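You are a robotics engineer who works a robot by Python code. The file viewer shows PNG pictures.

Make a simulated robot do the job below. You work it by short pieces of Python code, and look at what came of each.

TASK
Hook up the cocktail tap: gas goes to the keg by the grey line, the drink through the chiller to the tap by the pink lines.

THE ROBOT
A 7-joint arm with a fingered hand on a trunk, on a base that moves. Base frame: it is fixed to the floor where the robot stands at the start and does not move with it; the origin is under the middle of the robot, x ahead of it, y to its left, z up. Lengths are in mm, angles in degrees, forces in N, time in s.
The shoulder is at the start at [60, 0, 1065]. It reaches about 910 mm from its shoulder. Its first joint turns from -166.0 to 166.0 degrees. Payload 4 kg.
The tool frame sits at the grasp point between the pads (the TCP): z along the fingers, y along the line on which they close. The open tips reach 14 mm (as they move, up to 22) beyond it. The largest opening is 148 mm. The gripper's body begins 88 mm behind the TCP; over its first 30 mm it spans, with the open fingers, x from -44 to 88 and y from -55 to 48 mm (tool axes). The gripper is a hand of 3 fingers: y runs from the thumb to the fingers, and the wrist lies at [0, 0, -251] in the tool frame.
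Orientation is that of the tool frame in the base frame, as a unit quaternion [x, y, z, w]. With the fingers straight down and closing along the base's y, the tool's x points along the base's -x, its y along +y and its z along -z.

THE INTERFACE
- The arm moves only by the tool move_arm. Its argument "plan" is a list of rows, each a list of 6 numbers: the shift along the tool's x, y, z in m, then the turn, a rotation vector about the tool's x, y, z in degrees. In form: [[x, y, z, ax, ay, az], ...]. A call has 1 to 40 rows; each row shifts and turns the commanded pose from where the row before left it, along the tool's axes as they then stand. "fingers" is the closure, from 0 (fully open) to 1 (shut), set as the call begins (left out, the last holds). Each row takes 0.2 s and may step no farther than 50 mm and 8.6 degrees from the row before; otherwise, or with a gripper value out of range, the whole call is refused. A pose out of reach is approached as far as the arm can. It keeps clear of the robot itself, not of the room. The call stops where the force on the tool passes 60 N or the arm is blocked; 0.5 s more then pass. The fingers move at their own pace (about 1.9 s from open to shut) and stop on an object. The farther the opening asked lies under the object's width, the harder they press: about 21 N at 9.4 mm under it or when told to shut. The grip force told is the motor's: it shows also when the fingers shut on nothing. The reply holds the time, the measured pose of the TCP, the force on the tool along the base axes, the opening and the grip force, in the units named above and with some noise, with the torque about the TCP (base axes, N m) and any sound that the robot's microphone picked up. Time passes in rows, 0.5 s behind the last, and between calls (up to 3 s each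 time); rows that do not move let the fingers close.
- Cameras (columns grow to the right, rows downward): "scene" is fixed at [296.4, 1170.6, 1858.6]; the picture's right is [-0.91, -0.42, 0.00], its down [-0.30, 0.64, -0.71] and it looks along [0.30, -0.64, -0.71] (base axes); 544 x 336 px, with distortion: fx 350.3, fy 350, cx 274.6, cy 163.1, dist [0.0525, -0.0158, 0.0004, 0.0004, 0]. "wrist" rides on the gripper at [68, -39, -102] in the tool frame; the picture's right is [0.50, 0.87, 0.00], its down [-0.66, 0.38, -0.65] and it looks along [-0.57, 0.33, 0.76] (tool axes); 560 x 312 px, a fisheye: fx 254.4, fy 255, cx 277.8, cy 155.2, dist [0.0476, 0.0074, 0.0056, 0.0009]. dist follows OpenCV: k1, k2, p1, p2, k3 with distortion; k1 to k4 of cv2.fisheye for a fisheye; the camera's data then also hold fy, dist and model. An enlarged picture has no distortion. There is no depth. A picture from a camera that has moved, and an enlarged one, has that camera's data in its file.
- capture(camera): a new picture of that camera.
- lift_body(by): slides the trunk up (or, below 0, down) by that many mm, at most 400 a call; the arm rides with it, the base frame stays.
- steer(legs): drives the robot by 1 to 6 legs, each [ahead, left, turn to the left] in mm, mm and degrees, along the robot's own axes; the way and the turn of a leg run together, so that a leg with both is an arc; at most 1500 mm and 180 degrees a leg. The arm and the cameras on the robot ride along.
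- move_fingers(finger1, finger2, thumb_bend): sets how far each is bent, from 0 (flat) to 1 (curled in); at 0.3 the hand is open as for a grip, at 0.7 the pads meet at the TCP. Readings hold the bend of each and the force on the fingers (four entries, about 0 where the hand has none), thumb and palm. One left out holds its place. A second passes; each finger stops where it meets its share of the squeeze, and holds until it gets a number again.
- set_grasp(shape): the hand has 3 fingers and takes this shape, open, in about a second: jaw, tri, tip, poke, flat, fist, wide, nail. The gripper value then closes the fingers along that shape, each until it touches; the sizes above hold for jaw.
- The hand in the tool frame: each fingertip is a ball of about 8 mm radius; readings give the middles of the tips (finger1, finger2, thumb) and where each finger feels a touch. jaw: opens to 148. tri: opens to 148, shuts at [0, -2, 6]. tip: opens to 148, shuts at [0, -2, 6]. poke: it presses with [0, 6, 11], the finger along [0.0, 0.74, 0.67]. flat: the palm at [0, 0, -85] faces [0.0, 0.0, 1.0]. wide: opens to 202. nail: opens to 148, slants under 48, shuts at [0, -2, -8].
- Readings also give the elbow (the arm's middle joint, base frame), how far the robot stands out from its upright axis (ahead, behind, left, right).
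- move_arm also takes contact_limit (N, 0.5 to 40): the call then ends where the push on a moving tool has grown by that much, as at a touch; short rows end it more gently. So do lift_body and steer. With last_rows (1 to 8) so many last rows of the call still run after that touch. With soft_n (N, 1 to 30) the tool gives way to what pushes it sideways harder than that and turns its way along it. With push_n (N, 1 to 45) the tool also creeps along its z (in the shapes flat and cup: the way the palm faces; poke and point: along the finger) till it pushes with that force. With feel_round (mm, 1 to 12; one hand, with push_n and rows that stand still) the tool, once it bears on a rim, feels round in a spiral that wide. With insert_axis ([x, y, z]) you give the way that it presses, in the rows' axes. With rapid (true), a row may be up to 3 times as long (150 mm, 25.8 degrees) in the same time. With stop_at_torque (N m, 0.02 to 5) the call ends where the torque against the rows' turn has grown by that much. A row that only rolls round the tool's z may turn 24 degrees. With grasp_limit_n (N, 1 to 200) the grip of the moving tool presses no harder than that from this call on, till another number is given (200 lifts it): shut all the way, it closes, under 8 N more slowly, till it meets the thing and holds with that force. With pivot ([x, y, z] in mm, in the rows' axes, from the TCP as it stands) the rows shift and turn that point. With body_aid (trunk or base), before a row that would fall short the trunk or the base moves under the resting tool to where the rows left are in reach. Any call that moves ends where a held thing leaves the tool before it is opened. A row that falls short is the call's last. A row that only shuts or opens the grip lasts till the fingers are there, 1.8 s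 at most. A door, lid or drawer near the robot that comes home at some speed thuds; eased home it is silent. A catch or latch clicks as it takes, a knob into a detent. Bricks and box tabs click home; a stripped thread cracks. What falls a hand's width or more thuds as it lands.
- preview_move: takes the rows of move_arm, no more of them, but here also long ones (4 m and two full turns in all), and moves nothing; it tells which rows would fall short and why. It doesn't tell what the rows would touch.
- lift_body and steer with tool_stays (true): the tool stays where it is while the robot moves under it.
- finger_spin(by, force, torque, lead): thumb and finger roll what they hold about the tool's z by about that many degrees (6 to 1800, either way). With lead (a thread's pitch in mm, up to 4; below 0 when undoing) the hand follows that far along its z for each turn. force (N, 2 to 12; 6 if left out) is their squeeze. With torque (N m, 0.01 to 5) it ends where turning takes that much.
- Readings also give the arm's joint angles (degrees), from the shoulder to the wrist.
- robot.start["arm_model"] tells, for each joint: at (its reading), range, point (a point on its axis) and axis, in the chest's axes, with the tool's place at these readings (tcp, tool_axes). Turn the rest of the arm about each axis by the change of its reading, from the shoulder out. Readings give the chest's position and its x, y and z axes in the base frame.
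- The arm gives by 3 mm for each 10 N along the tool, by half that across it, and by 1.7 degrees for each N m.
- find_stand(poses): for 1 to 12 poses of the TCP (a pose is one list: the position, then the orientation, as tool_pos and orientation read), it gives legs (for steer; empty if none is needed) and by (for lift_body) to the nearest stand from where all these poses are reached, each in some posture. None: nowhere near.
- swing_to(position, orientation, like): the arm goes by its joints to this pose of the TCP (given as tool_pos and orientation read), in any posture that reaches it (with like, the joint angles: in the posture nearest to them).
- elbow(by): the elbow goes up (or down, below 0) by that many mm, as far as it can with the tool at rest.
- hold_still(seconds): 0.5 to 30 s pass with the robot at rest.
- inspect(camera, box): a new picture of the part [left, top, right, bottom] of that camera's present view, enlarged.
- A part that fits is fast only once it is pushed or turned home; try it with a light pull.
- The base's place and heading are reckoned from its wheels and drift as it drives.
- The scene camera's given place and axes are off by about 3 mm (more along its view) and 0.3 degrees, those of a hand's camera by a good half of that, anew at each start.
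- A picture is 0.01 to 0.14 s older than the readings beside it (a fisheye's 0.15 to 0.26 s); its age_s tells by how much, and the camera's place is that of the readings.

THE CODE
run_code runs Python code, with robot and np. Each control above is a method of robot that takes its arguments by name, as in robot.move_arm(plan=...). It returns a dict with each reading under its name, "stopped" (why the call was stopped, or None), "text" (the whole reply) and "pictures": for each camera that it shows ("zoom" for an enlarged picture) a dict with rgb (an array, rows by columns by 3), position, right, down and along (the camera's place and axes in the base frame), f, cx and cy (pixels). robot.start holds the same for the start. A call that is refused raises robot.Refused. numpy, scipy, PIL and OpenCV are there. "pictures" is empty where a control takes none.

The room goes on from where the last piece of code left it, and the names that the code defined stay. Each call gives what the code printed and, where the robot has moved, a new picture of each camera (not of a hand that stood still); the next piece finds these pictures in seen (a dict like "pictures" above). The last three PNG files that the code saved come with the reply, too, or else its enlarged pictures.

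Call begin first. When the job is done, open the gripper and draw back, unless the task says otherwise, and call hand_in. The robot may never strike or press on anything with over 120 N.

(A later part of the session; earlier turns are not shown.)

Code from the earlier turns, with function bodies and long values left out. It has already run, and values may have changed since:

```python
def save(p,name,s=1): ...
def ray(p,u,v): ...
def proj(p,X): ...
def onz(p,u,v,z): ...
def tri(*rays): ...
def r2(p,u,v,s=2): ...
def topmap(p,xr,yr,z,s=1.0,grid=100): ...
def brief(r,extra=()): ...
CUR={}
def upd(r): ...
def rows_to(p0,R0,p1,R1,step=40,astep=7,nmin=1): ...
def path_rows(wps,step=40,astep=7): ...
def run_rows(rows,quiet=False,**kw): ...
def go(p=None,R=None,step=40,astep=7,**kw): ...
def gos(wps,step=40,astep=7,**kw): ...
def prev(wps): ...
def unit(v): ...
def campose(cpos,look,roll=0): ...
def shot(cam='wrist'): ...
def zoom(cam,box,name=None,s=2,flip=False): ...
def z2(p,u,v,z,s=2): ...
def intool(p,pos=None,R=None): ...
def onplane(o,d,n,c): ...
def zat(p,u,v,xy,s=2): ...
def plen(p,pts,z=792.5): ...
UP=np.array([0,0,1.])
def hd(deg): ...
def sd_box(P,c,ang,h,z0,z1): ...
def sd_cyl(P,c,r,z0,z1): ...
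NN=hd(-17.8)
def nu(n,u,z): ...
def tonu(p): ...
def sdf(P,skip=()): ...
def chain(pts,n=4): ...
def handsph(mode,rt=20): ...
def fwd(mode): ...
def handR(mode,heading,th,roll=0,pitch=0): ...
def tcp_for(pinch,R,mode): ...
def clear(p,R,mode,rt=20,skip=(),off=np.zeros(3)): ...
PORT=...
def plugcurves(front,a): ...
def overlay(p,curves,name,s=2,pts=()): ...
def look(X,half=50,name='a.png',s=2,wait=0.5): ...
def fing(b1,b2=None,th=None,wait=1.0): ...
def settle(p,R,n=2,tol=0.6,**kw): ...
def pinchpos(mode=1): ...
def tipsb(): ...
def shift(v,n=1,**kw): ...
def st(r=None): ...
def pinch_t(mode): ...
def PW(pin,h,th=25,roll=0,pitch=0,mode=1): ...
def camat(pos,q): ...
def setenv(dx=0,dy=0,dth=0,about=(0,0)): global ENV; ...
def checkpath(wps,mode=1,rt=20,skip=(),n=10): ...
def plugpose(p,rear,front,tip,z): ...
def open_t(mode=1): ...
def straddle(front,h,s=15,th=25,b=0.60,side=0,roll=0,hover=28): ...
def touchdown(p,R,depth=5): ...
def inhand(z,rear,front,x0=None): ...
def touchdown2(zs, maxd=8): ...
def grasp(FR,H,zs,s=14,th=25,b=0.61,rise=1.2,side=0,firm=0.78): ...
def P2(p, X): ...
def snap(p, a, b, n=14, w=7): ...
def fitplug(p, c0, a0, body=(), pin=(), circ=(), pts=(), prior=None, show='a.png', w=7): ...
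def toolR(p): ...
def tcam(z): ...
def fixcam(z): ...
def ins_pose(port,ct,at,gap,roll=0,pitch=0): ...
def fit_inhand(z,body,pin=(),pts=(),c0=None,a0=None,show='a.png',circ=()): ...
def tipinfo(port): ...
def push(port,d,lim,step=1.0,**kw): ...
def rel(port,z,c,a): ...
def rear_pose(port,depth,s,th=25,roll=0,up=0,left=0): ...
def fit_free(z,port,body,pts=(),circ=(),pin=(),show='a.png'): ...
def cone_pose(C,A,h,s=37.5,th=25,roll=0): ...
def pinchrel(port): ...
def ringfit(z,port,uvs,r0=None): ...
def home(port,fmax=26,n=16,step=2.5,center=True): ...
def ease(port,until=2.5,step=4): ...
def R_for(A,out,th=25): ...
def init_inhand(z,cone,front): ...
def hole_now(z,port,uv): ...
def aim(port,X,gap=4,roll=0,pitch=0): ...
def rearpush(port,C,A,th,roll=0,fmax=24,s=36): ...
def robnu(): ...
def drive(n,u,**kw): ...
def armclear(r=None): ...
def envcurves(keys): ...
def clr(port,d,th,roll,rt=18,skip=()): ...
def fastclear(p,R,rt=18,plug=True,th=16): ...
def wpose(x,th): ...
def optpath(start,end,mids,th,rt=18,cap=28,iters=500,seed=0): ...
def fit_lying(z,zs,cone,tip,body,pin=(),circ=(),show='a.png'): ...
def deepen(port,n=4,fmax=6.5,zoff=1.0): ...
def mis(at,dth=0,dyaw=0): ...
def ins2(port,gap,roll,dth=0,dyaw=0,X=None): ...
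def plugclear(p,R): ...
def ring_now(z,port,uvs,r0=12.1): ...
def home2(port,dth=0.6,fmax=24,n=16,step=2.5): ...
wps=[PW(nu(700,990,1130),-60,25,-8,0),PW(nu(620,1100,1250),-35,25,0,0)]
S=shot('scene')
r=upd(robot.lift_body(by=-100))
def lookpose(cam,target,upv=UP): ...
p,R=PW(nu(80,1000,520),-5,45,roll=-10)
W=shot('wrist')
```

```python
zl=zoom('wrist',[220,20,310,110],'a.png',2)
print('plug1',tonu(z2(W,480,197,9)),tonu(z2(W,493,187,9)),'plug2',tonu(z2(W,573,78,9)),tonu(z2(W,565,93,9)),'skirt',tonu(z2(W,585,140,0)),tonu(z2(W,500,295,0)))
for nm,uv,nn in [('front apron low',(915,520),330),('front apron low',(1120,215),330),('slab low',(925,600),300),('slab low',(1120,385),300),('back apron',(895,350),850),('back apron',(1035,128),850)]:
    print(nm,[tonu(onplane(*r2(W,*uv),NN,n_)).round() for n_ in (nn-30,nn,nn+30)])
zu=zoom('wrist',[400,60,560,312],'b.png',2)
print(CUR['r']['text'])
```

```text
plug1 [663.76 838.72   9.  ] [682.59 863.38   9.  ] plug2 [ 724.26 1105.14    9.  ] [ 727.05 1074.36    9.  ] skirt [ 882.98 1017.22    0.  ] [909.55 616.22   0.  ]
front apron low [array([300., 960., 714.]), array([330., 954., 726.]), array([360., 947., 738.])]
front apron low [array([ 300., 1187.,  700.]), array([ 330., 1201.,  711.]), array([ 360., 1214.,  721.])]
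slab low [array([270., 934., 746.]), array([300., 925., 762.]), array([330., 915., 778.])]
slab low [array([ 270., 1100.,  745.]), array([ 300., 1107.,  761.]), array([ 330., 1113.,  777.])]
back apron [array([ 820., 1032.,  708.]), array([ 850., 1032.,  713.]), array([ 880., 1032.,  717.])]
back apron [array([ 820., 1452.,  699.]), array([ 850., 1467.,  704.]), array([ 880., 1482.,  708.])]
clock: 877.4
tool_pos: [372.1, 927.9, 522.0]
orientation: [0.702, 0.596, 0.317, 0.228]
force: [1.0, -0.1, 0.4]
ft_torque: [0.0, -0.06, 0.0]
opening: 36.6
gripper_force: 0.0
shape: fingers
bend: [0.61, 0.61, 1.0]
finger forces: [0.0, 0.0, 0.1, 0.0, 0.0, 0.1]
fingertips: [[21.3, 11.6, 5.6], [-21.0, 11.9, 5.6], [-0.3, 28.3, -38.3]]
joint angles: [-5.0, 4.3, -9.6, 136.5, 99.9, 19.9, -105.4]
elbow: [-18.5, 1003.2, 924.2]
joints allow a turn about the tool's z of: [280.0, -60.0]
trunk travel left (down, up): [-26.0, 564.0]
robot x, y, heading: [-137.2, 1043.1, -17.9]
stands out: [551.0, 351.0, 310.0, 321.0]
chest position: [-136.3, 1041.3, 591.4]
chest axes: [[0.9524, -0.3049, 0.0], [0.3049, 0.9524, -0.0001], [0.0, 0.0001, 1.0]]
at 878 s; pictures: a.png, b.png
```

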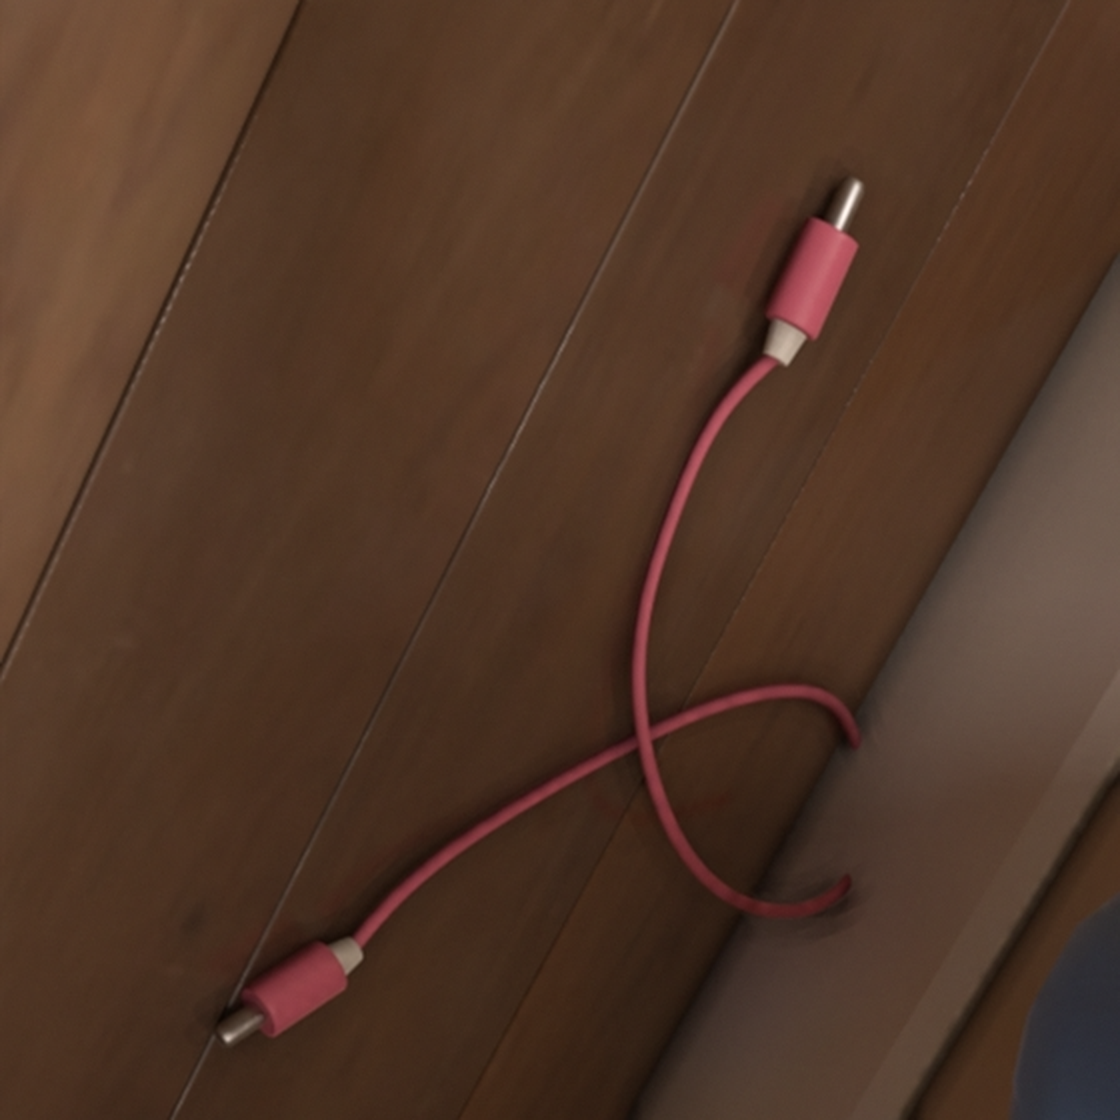

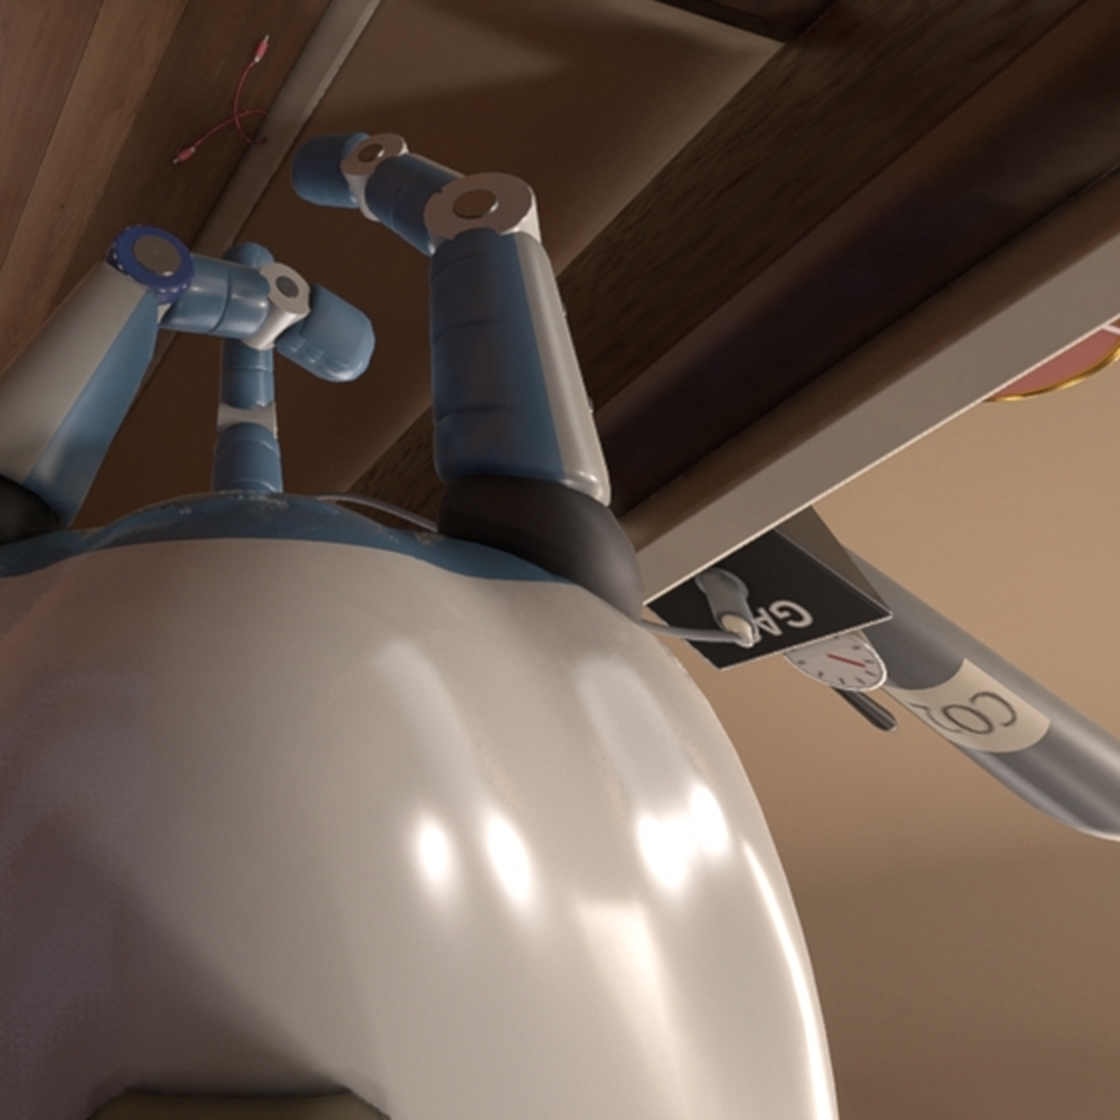

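```python
def underclear():
    r=CUR['r']; e=np.array(r['elbow']); w=CUR['p']+CUR['R'].apply([0,0,-251]); sh=np.array(r['chest position'])+60*np.array(r['chest axes'][0])
    print('   shoulder',tonu(sh).round(),'elbow',tonu(e).round(),'wrist',tonu(w).round(),'pinch',tonu(pinchpos()).round(),'J',r['joint angles'],'reach %.0f'%np.linalg.norm(w-sh)); return e[2]
r=upd(robot.lift_body(by=-25))
wps=[PW(nu(100,1000,330),10,25),PW(nu(130,1000,170),45,25),PW(nu(154,1000,75),77,25)]
prev(wps)
for w in wps:
    r=go(*w,step=30,astep=6,quiet=True); print(r['stopped']); underclear()
W=shot('wrist'); save(W,'w.png',2)
```

```text
every row is in reach
fingertips at the last pose, as now bent (base frame): [[433.0, 914.0, 81.0], [474.0, 905.0, 81.0], [453.0, 905.0, 128.0]]
None
   shoulder [-389.  951.  566.] elbow [-179.  975.  832.] wrist [ -2. 945. 563.] pinch [100. 998. 329.] J [-8.3, 32.1, -10.6, 121.2, 76.4, 17.3, -99.7] reach 387
None
   shoulder [-389.  951.  565.] elbow [-75. 939. 690.] wrist [ 79. 900. 404.] pinch [ 130. 1001.  170.] J [1.4, 62.4, -6.0, 95.7, 69.5, 30.0, -130.7] reach 497
None
   shoulder [-388.  951.  565.] elbow [-51. 938. 548.] wrist [163. 886. 311.] pinch [ 154. 1001.   77.] J [1.2, 86.8, -10.5, 58.0, 48.8, 50.4, -134.1] reach 611
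at 884 s; pictures: scene, wrist, w.png
```

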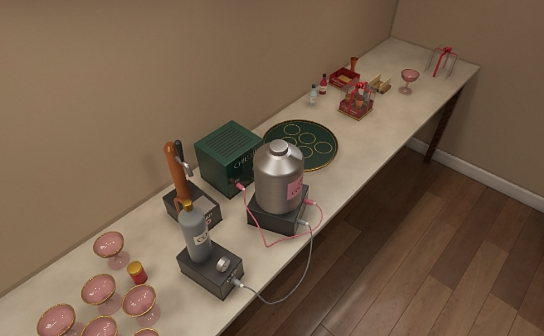

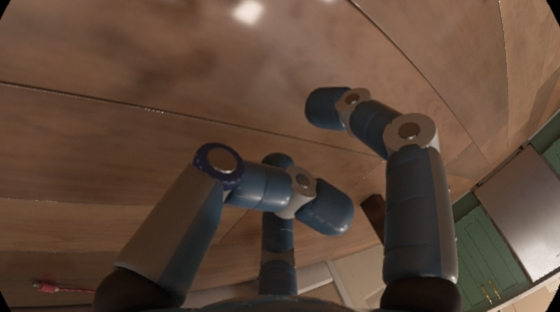

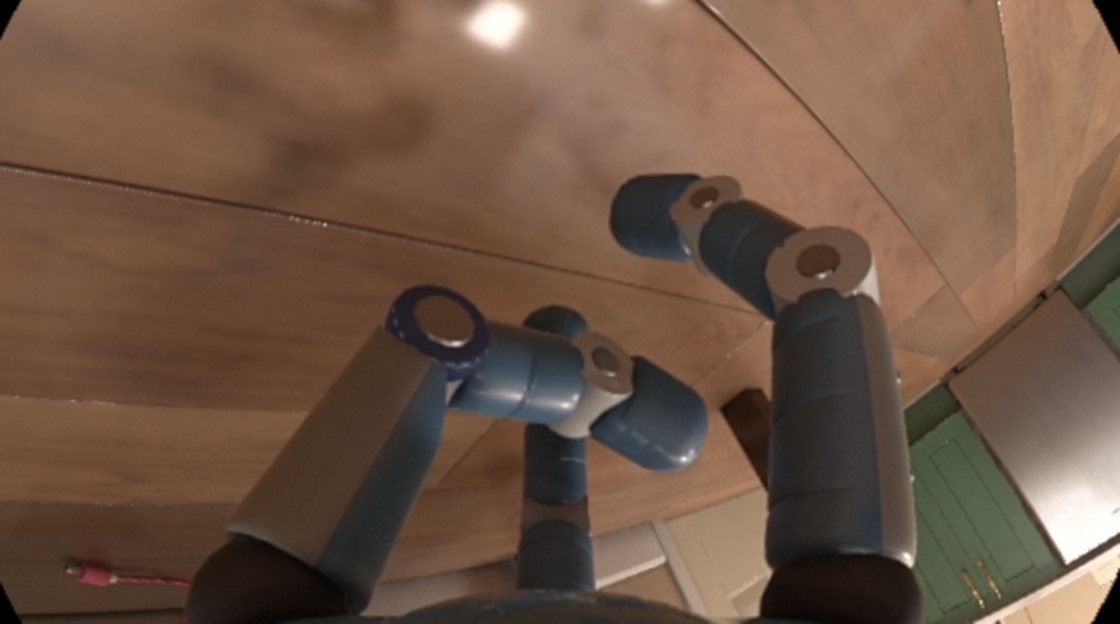

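```python
print('leg',tonu(z2(W,722,408,0)),tonu(z2(W,760,390,0)))
drive(-130,1040); underclear()
S=shot('scene'); save(S,'s.png',2); print(CUR['r']['stands out'])
```

```text
leg [ 363.11 1464.3     0.  ] [ 325.65 1507.72    0.  ]
drive None (array([-134.44, 1037.99]), -17.7) tcp [ 471.22 1082.89   82.6 ]
   shoulder [ -75. 1040.  567.] elbow [ 264. 1024.  550.] wrist [479. 976. 310.] pinch [ 471. 1091.   76.] J [1.2, 86.7, -10.4, 58.3, 48.9, 50.2, -134.2] reach 614
[669.0, 333.0, 310.0, 282.0]
at 887 s; pictures: scene, wrist, s.png
```

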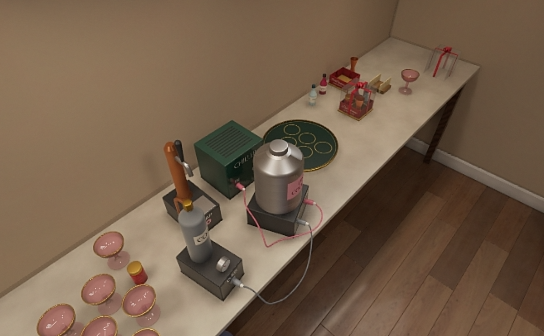

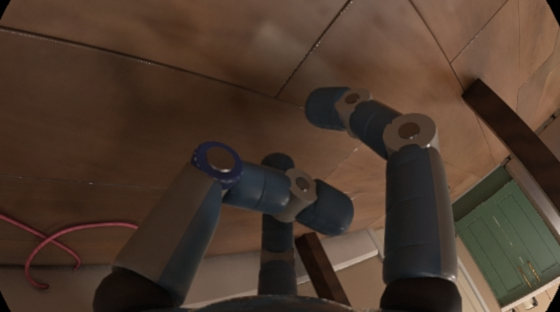

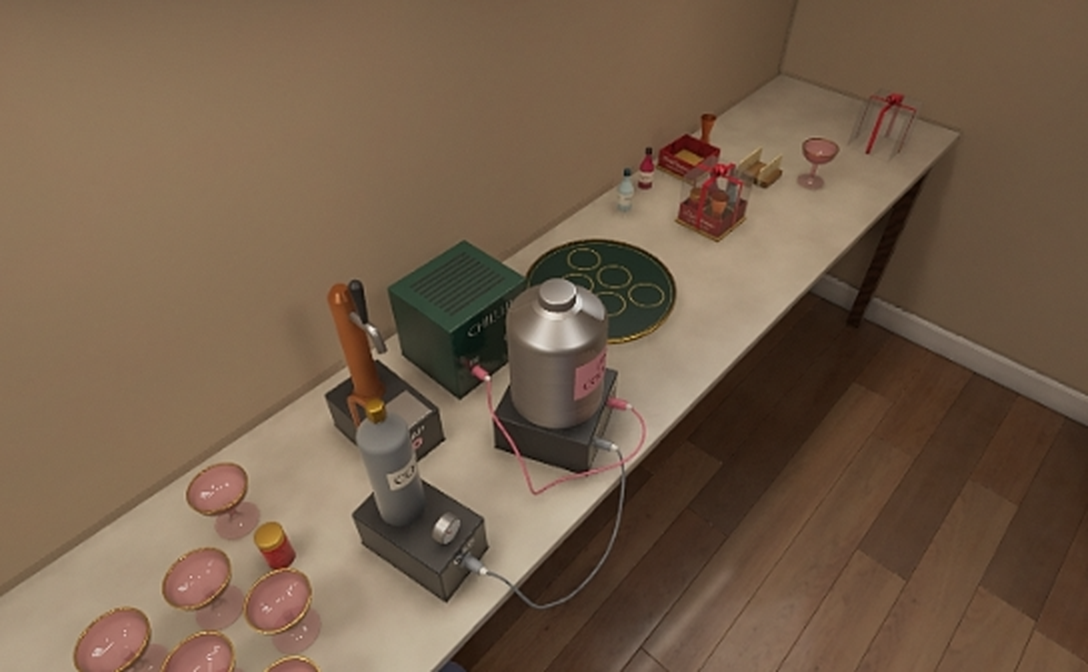

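```python
r=drive(30,1040,contact_limit=8); underclear(); print(r['clock'])
S=shot('scene'); save(S,'s.png',2)
W=shot('wrist'); save(W,'w.png',2)
```

```text
drive None (array([  25.35, 1040.14]), -17.6) tcp [ 630.98 1084.5    83.2 ]
   shoulder [  88. 1041.  565.] elbow [ 427. 1030.  552.] wrist [639. 978. 310.] pinch [ 630. 1093.   77.] J [1.2, 86.7, -10.4, 58.3, 48.9, 50.1, -134.2] reach 611
891.1
at 892 s; pictures: scene, wrist, s.png, w.png
```

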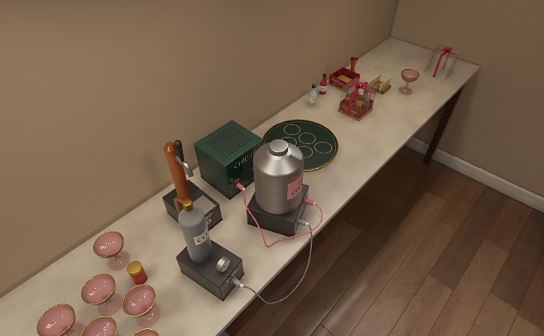

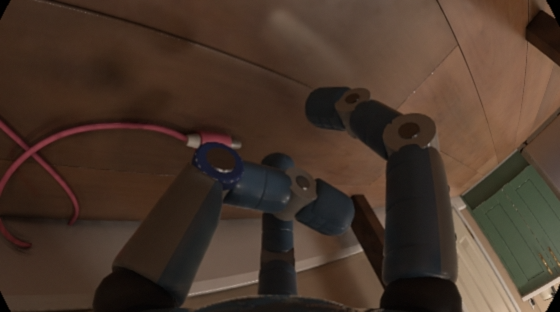

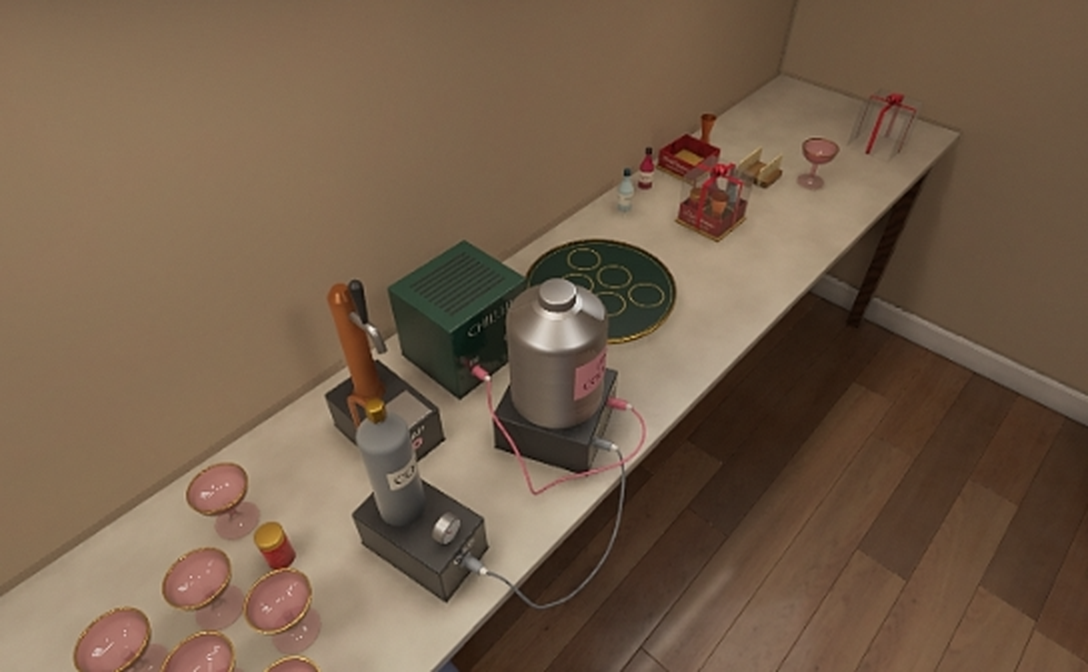

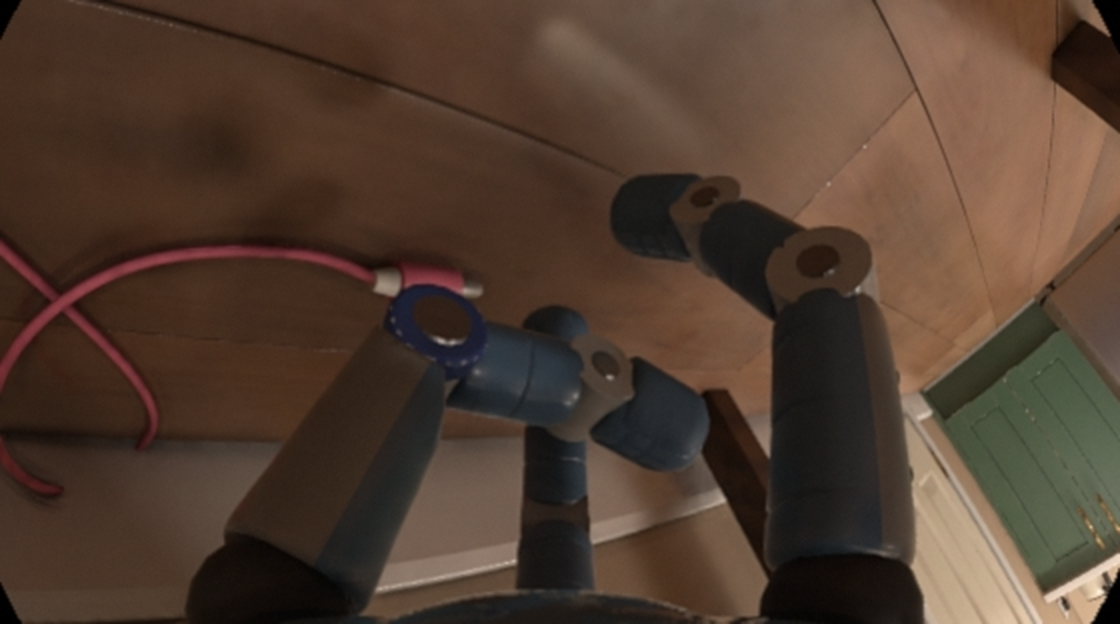

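```python
cn,tp_=z2(W,375,281,9),z2(W,481,290,9); print(tonu(cn),tonu(tp_)); Hf=np.degrees(np.arctan2(*(tp_-cn)[1::-1])); FRf=cn+hd(Hf)*40; print(Hf)
r=drive(112,1030,contact_limit=8); underclear(); print(r['clock'])
p,R=PW(FRf-hd(Hf)*15+UP*45,Hf,25); prev([(p,R)])
go(p,R,step=10,astep=4); settle(p,R,n=1); underclear()
z=look(FRf-hd(Hf)*12,55,'a.png')
S=shot('scene'); save(S,'s.png',2)
```

```text
[ 711.62 1079.78    9.  ] [ 706.36 1131.26    9.  ]
78.03282663481274
drive None (array([ 113.94, 1033.09]), -17.7) tcp [ 715.91 1074.49   83.4 ]
   shoulder [ 172. 1031.  564.] elbow [ 510. 1017.  549.] wrist [724. 968. 310.] pinch [ 715. 1083.   77.] J [1.2, 86.7, -10.4, 58.3, 48.9, 50.1, -134.2] reach 610
894.4
every row is in reach
fingertips at the last pose, as now bent (base frame): [[993.0, 844.0, 59.0], [1034.0, 835.0, 59.0], [1013.0, 835.0, 106.0]]
t 895.6 pos [1010.4, 825.6, 60.1] q [0.101, 0.971, 0.215, 0.02] F [-0.1, -0.4, -0.2] T [-0.02, -0.01, 0.02] open 36.3 gf 0.2 stop None joint angles:[-0.6, 89.9, -9.6, 55.8, 48.5, 48.9, -132.9]
   shoulder [ 172. 1031.  564.] elbow [ 512. 1027.  529.] wrist [720. 991. 288.] pinch [ 709. 1106.   54.] J [-0.4, 89.8, -9.2, 56.3, 48.8, 48.4, -133.6] reach 615
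at 898 s; pictures: scene, wrist, a.png, s.png
```

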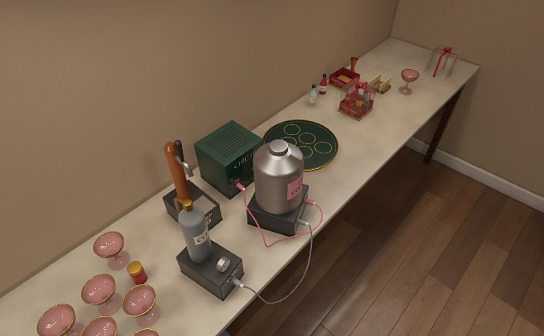

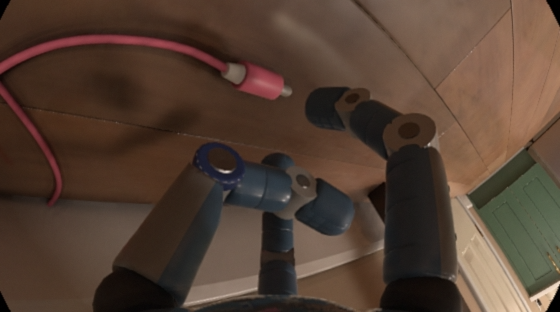

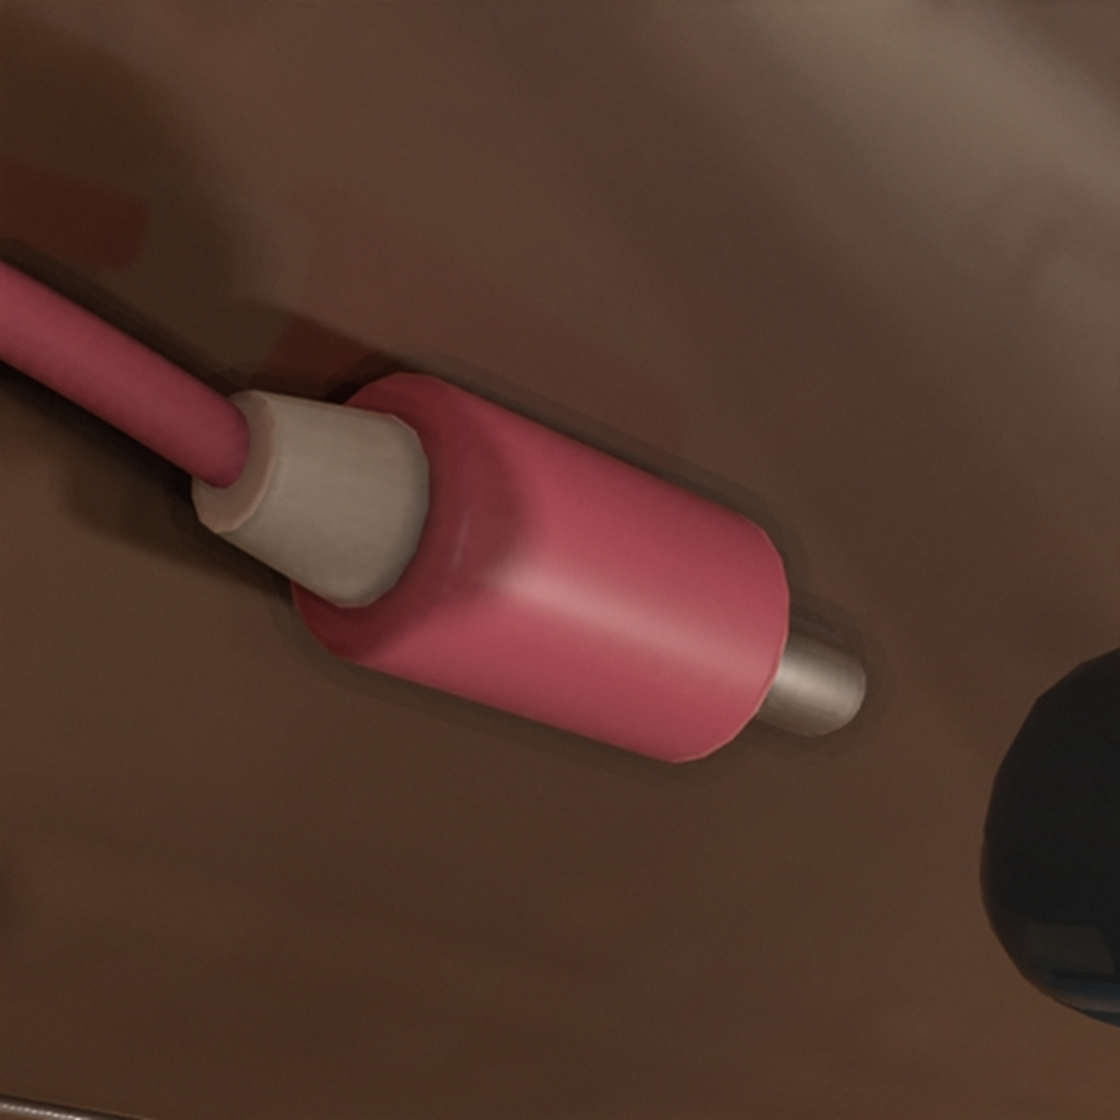

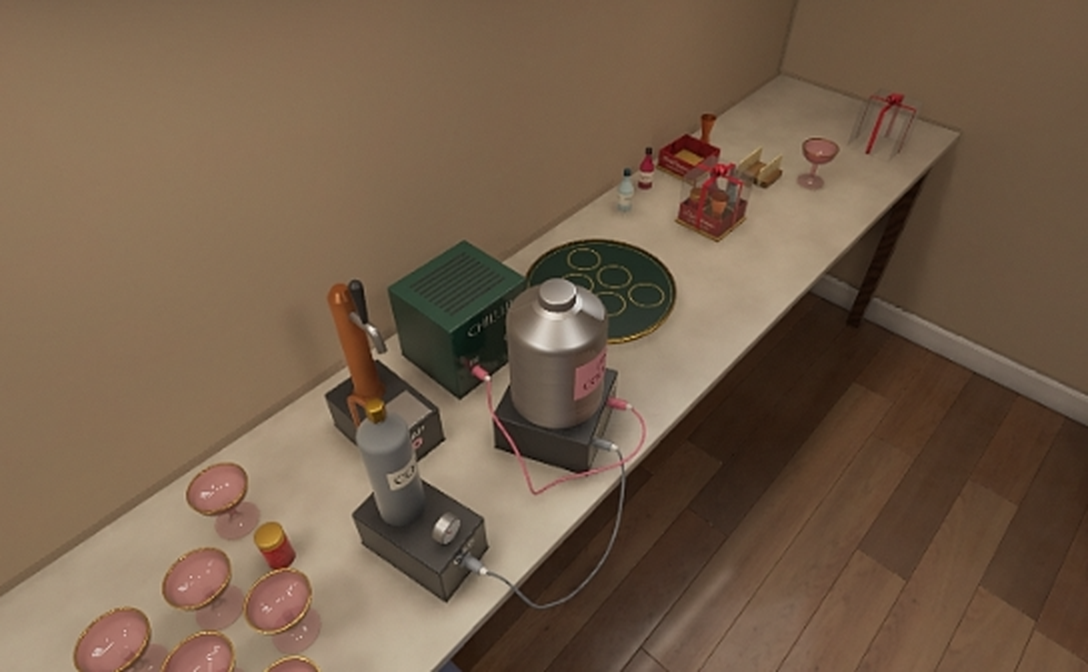

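```python
FR,H=fit_lying(z,0,(233,461),(845,692),body=[((450,385),(750,523)),((350,663),(660,758))])
r=grasp(FR,H,0,s=15,th=28,rise=1.0)
if min(r['finger forces'][:2])>3: shift([0,0,15],3,quiet=True)
underclear()
z=look(pinchpos()-hd(H)*3,55,'a.png'); st()
```

```text
fit rms 1.79 front [1015.73  848.83    9.67] axis [30.01 95.2  -5.96]
heading 72.5 pitch -3.4 [ 707.63 1118.7     9.67]
bend [0.61, 0.61, 1.0] tips [[21.3, 11.6, 5.6], [-21.0, 11.9, 5.6], [-0.3, 28.3, -38.3]] ff [0.0, 0.0, 0.0, 0.1, 0.0, 0.1] F [-0.04, -0.03, -0.26]
down: tips [9.8  9.88] touch [None, [-23.5, 8.1, 15.3], None] F [0.23, -0.23, 1.52] [0.2, 1.2, 0.0, 0.0, 0.0, 0.1]
tips [10.7  10.78]
pos [1006.9, 823.6, 14.9] bend [0.63, 0.64, 1.0] tips [[15.9, 8.2, 9.9], [-13.7, 7.7, 9.7], [-0.3, 28.3, -38.3]] ff [10.1, 5.0, 0.0, 0.0, 0.1, 0.0] touch [[16.2, 5.1, 17.1], [-13.2, 6.6, 15.2], None] F [-1.42, 0.09, 10.81] T [0.19, 0.08, 0.08]
pos [1007.9, 823.7, 23.0] bend [0.65, 0.65, 1.0] tips [[15.0, 4.7, 8.9], [-13.7, 3.3, 9.0], [-0.3, 28.3, -38.3]] ff [6.6, 6.6, 0.1, 0.1, 0.0, 0.1] touch [[8.8, 3.6, 8.2], [-9.2, 3.7, 9.7], None] F [-0.06, -0.18, 0.02] T [0.01, 0.0, 0.01]
   shoulder [ 173. 1031.  566.] elbow [ 506. 1009.  511.] wrist [709. 976. 259.] pinch [ 708. 1102.   31.] J [2.9, 93.1, -6.1, 54.6, 50.5, 46.4, -133.0] reach 620
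pos [1007.8, 824.3, 36.6] bend [0.65, 0.65, 0.99] tips [[15.0, 4.7, 8.9], [-13.7, 3.3, 9.0], [-0.3, 28.3, -38.3]] ff [6.6, 6.6, 0.1, 0.1, 0.0, 0.0] touch [[8.7, 4.2, 9.1], [-9.3, 3.6, 8.6], None] F [-0.3, 0.41, -0.44] T [0.06, 0.02, -0.01]
at 913 s; pictures: scene, wrist, a.png
```

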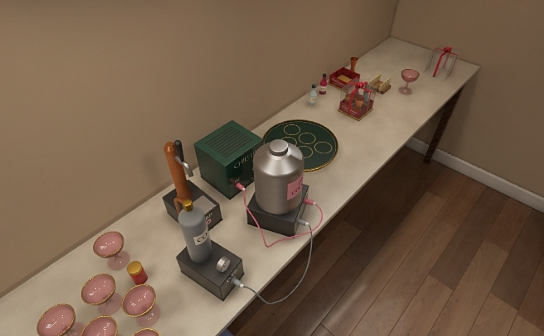

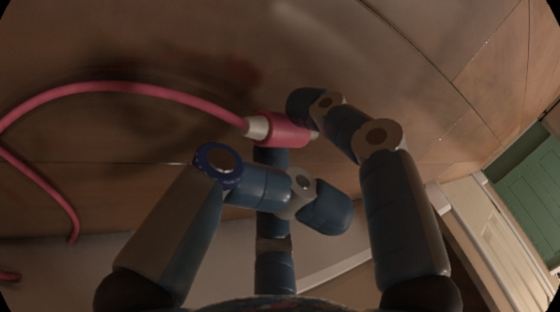

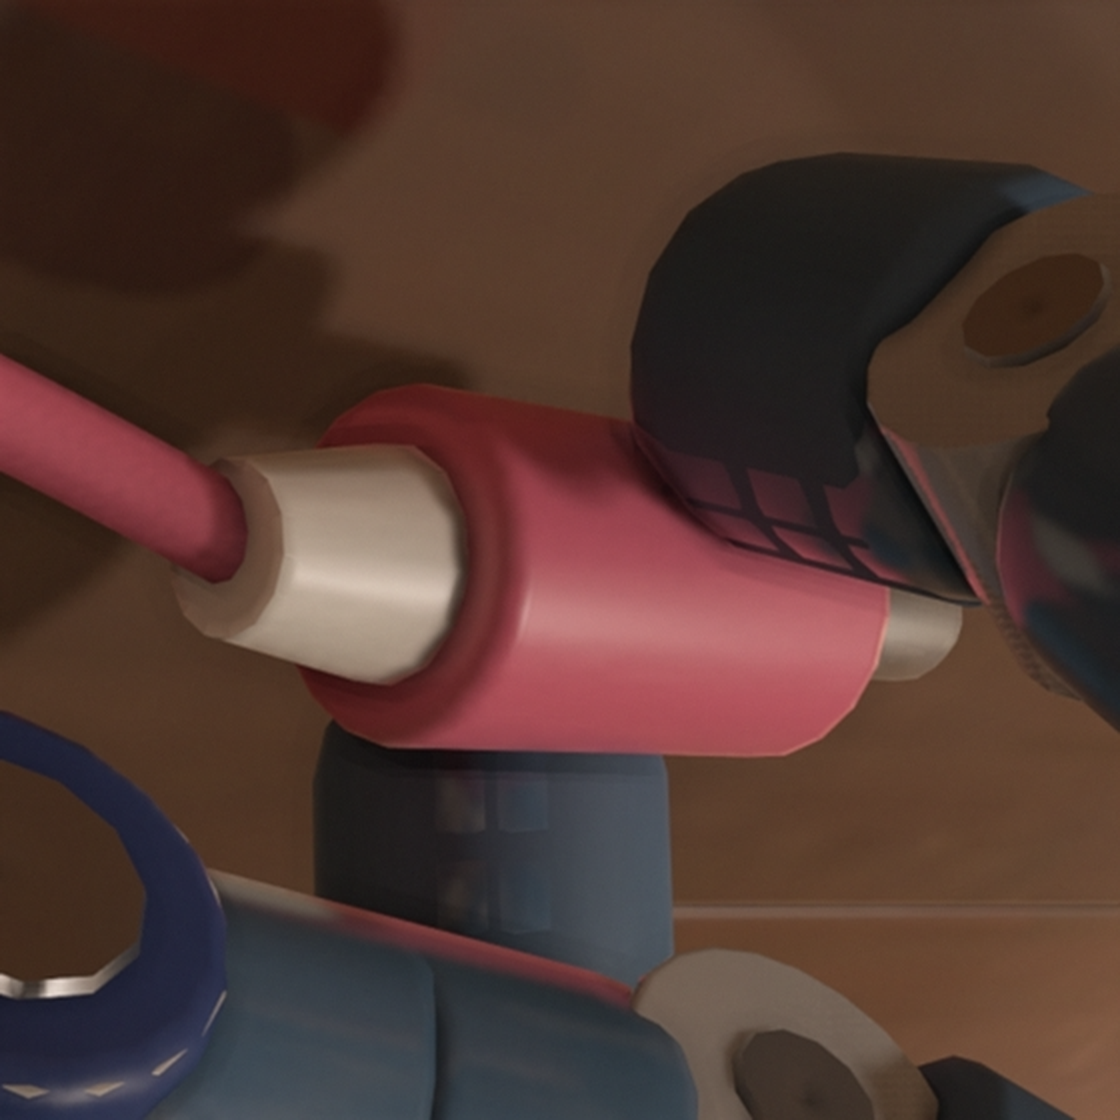

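```python
c0,a0=init_inhand(z,(230,548),(795,620))
ct,at=fit_inhand(z,body=[((410,747),(765,755)),((460,390),(615,417))],pts=[(-40,(230,548))],circ=[(0,9,[(888,605),(875,665),(835,728)])],c0=c0,a0=a0)
```

```text
fit rms 0.51 front [-0.91 14.46 15.19] axis [-7.44 82.52 56.  ]
yaw -4.3 theta 34.2 axis - tips [-0.65  0.36 -0.61] s 12.2 tips yaw -2.2
at 913 s; pictures: a.png
```

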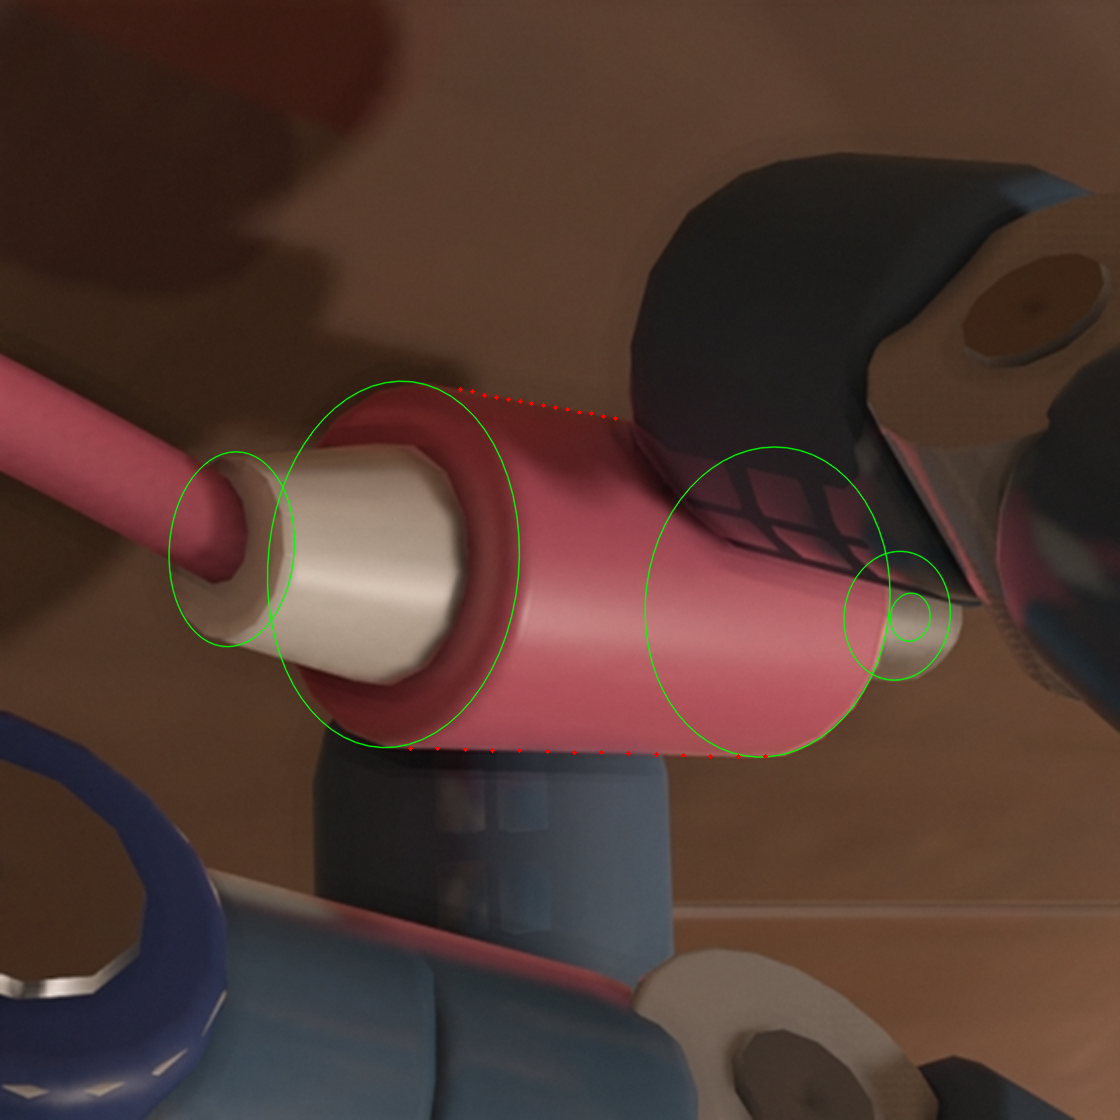

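```python
shift([0,0,40],3,quiet=True); underclear()
r=drive(-200,1033); print(r['finger forces'][:2],r['force'])
if min(r['finger forces'][:2])>3:
    r=drive(-470,1000); print(r['finger forces'][:2]); underclear()
    r=drive(-470,775); print(r['finger forces'][:2]); underclear()
z=look(pinchpos(),55,'a.png')
S=shot('scene'); save(S,'s.png',2)
```

```text
shoulder [ 172. 1031.  565.] elbow [ 510. 1014.  555.] wrist [707. 975. 300.] pinch [ 707. 1101.   72.] J [2.3, 85.4, -6.7, 63.4, 51.8, 46.2, -134.7] reach 600
drive None (array([-202.17, 1027.48]), -17.6) tcp [ 393.46 1091.21   77.1 ]
[6.4, 6.4] [0.3, 0.0, -0.5]
drive None (array([-464.03, 1001.38]), -18.0) tcp [ 130.13 1061.18   77.5 ]
[6.3, 6.5]
   shoulder [-405. 1002.  565.] elbow [-66. 984. 556.] wrist [131. 944. 299.] pinch [ 130. 1070.   71.] J [2.3, 85.5, -6.7, 63.3, 51.7, 46.3, -134.7] reach 601
drive None (array([-467.23,  778.75]), -17.5) tcp [122.8  841.94  77.9 ]
[6.4, 6.4]
   shoulder [-412.  779.  565.] elbow [-72. 761. 553.] wrist [124. 724. 299.] pinch [123. 851.  72.] J [2.3, 85.6, -6.7, 63.2, 51.7, 46.4, -134.6] reach 601
at 921 s; pictures: scene, wrist, a.png, s.png
```

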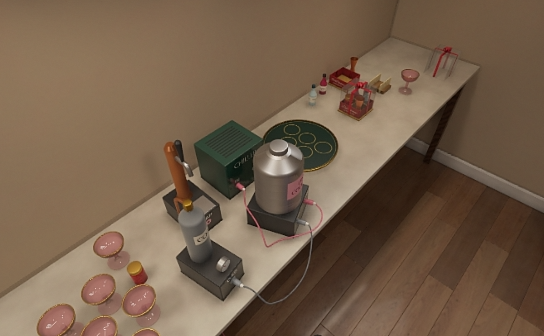

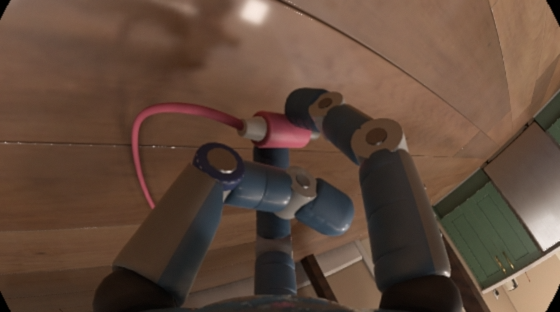

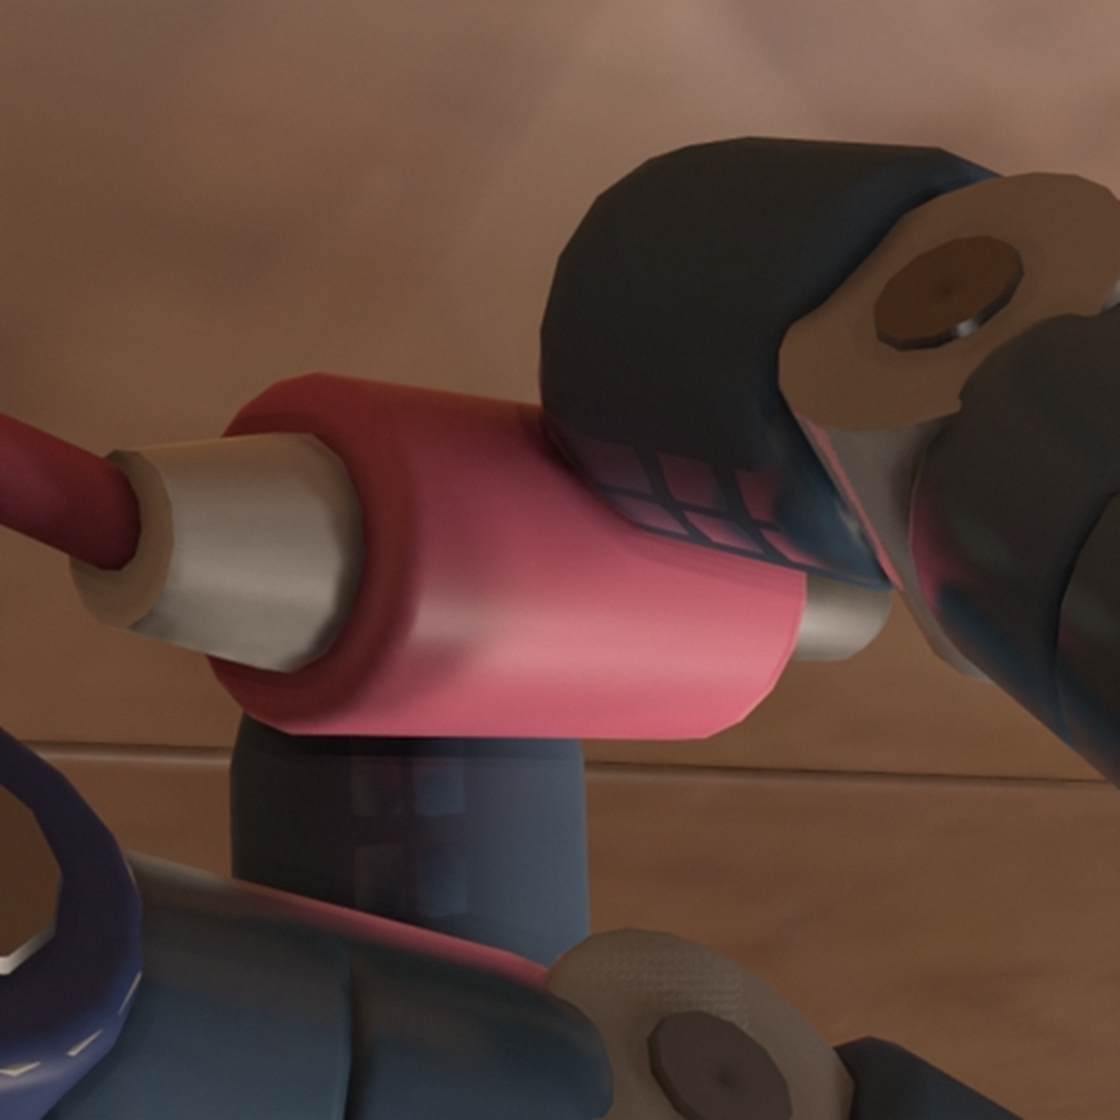

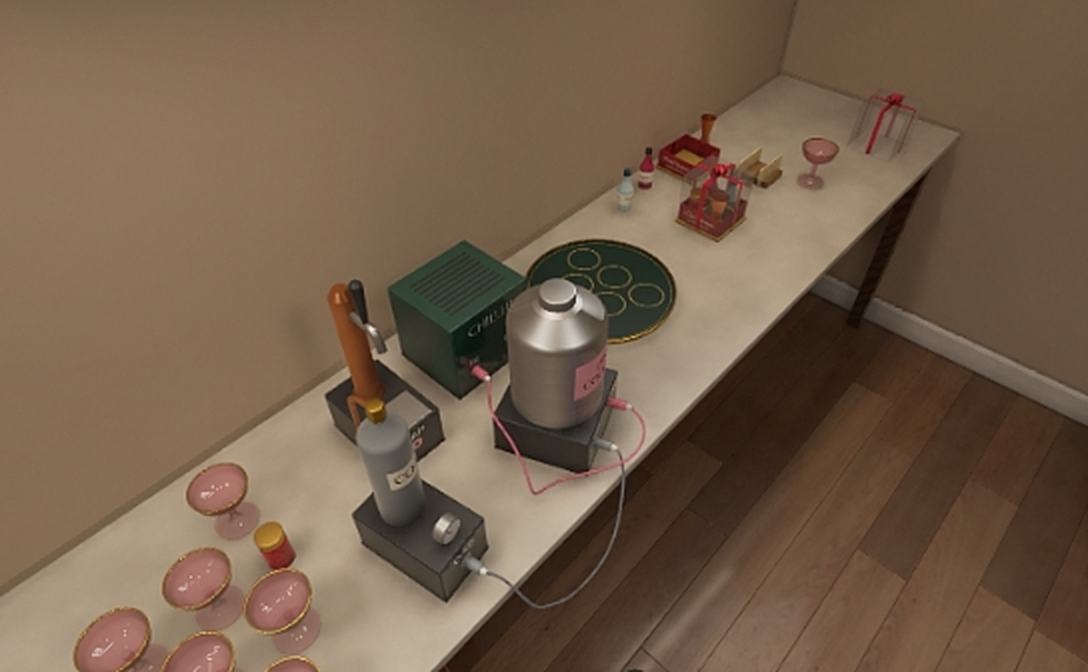

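```python
for th_ in (18,24,30,35):
    print(th_,[(roll_,[int(clr('tap',d_,th_,roll_)[0]) for d_ in (19,32,45)]) for roll_ in (-8,-14,-20,-26,-32)])
print([clr('tap',d_,30,-20) for d_ in (19,32,45)],[clr('tap',d_,30,-14) for d_ in (19,32,45)])
Pn=tonu(PORT['tap'][0]); 
XT=optpath([420,785,990,-18,-5,0],[Pn[0]-42,Pn[1],831,-17,-20,0],[[490,795,950,-15,-10,0],[530,815,880,-15,-17,0]],30,cap=32,iters=300)
```

```text
18 [(-8, [-6, -5, 0]), (-14, [4, 6, 9]), (-20, [5, 9, 8]), (-26, [-12, -14, -14]), (-32, [-34, -36, -37])]
24 [(-8, [-7, -3, 3]), (-14, [3, 6, 12]), (-20, [7, 13, 14]), (-26, [-10, -9, -7]), (-32, [-32, -31, -28])]
30 [(-8, [-6, 0, 7]), (-14, [3, 8, 15]), (-20, [9, 17, 23]), (-26, [-2, 0, 5]), (-32, [-22, -18, -13])]
35 [(-8, [-4, 2, 11]), (-14, [3, 9, 17]), (-20, [9, 17, 24]), (-26, [8, 12, 18]), (-32, [-10, -4, 1])]
[(9.5, 'tapbase', 'f1'), (17.3, 'co2', 'cam'), (23.5, 'co2', 'cam')] [(3.1, 'co2', 'cam'), (8.1, 'co2', 'cam'), (15.0, 'co2', 'cam')]
[[441. 798. 930. -18.  -6.   0.]
 [428. 797. 913. -16.  -9.  -1.]] [np.float64(48.0), np.float64(51.3), np.float64(10.7)]
at 921 s; pictures: none, as the robot has not moved
```

```python
r=go(*PW(nu(100,810,110),25,33),step=30,astep=7,quiet=True); underclear()
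r=upd(robot.lift_body(by=400)); print(r['stopped'],r['finger forces'][:2])
r=upd(robot.lift_body(by=125)); print(r['stopped'],r['finger forces'][:2]); underclear()
if min(r['finger forces'][:2])>3:
    r=gos([PW(nu(80,795,760),0,33),PW(nu(70,785,1000),-18,31,-4)],step=25,astep=6); underclear(); print(r['finger forces'][:2])
z=look(pinchpos(),55,'a.png')
S=shot('scene'); save(S,'s.png',2)
```

```text
shoulder [-412.  779.  565.] elbow [-90. 693. 641.] wrist [ -5. 710. 327.] pinch [101. 809. 110.] J [15.5, 71.1, 6.4, 101.0, 115.6, 23.6, -171.4] reach 477
None [6.4, 6.4]
None [6.4, 6.5]
   shoulder [-411.  779. 1089.] elbow [ -92.  699. 1166.] wrist [ -5. 710. 851.] pinch [101. 809. 635.] J [14.9, 71.0, 5.8, 101.0, 115.6, 24.1, -170.7] reach 475
t 934.0 pos [295.8, 729.1, 1005.9] q [0.785, 0.558, 0.183, 0.198] F [0.2, -0.2, -0.6] T [-0.01, 0.0, -0.02] open 39.6 gf 5.9 stop None joint angles:[62.8, 19.5, 69.4, 125.8, 132.7, -21.0, -137.3]
   shoulder [-412.  780. 1091.] elbow [-323.  687. 1404.] wrist [ -71.  771. 1220.] pinch [  68.  785. 1000.] J [62.8, 19.5, 69.4, 125.8, 132.7, -21.0, -137.3] reach 365
[6.0, 6.1]
at 936 s; pictures: scene, wrist, a.png, s.png
```

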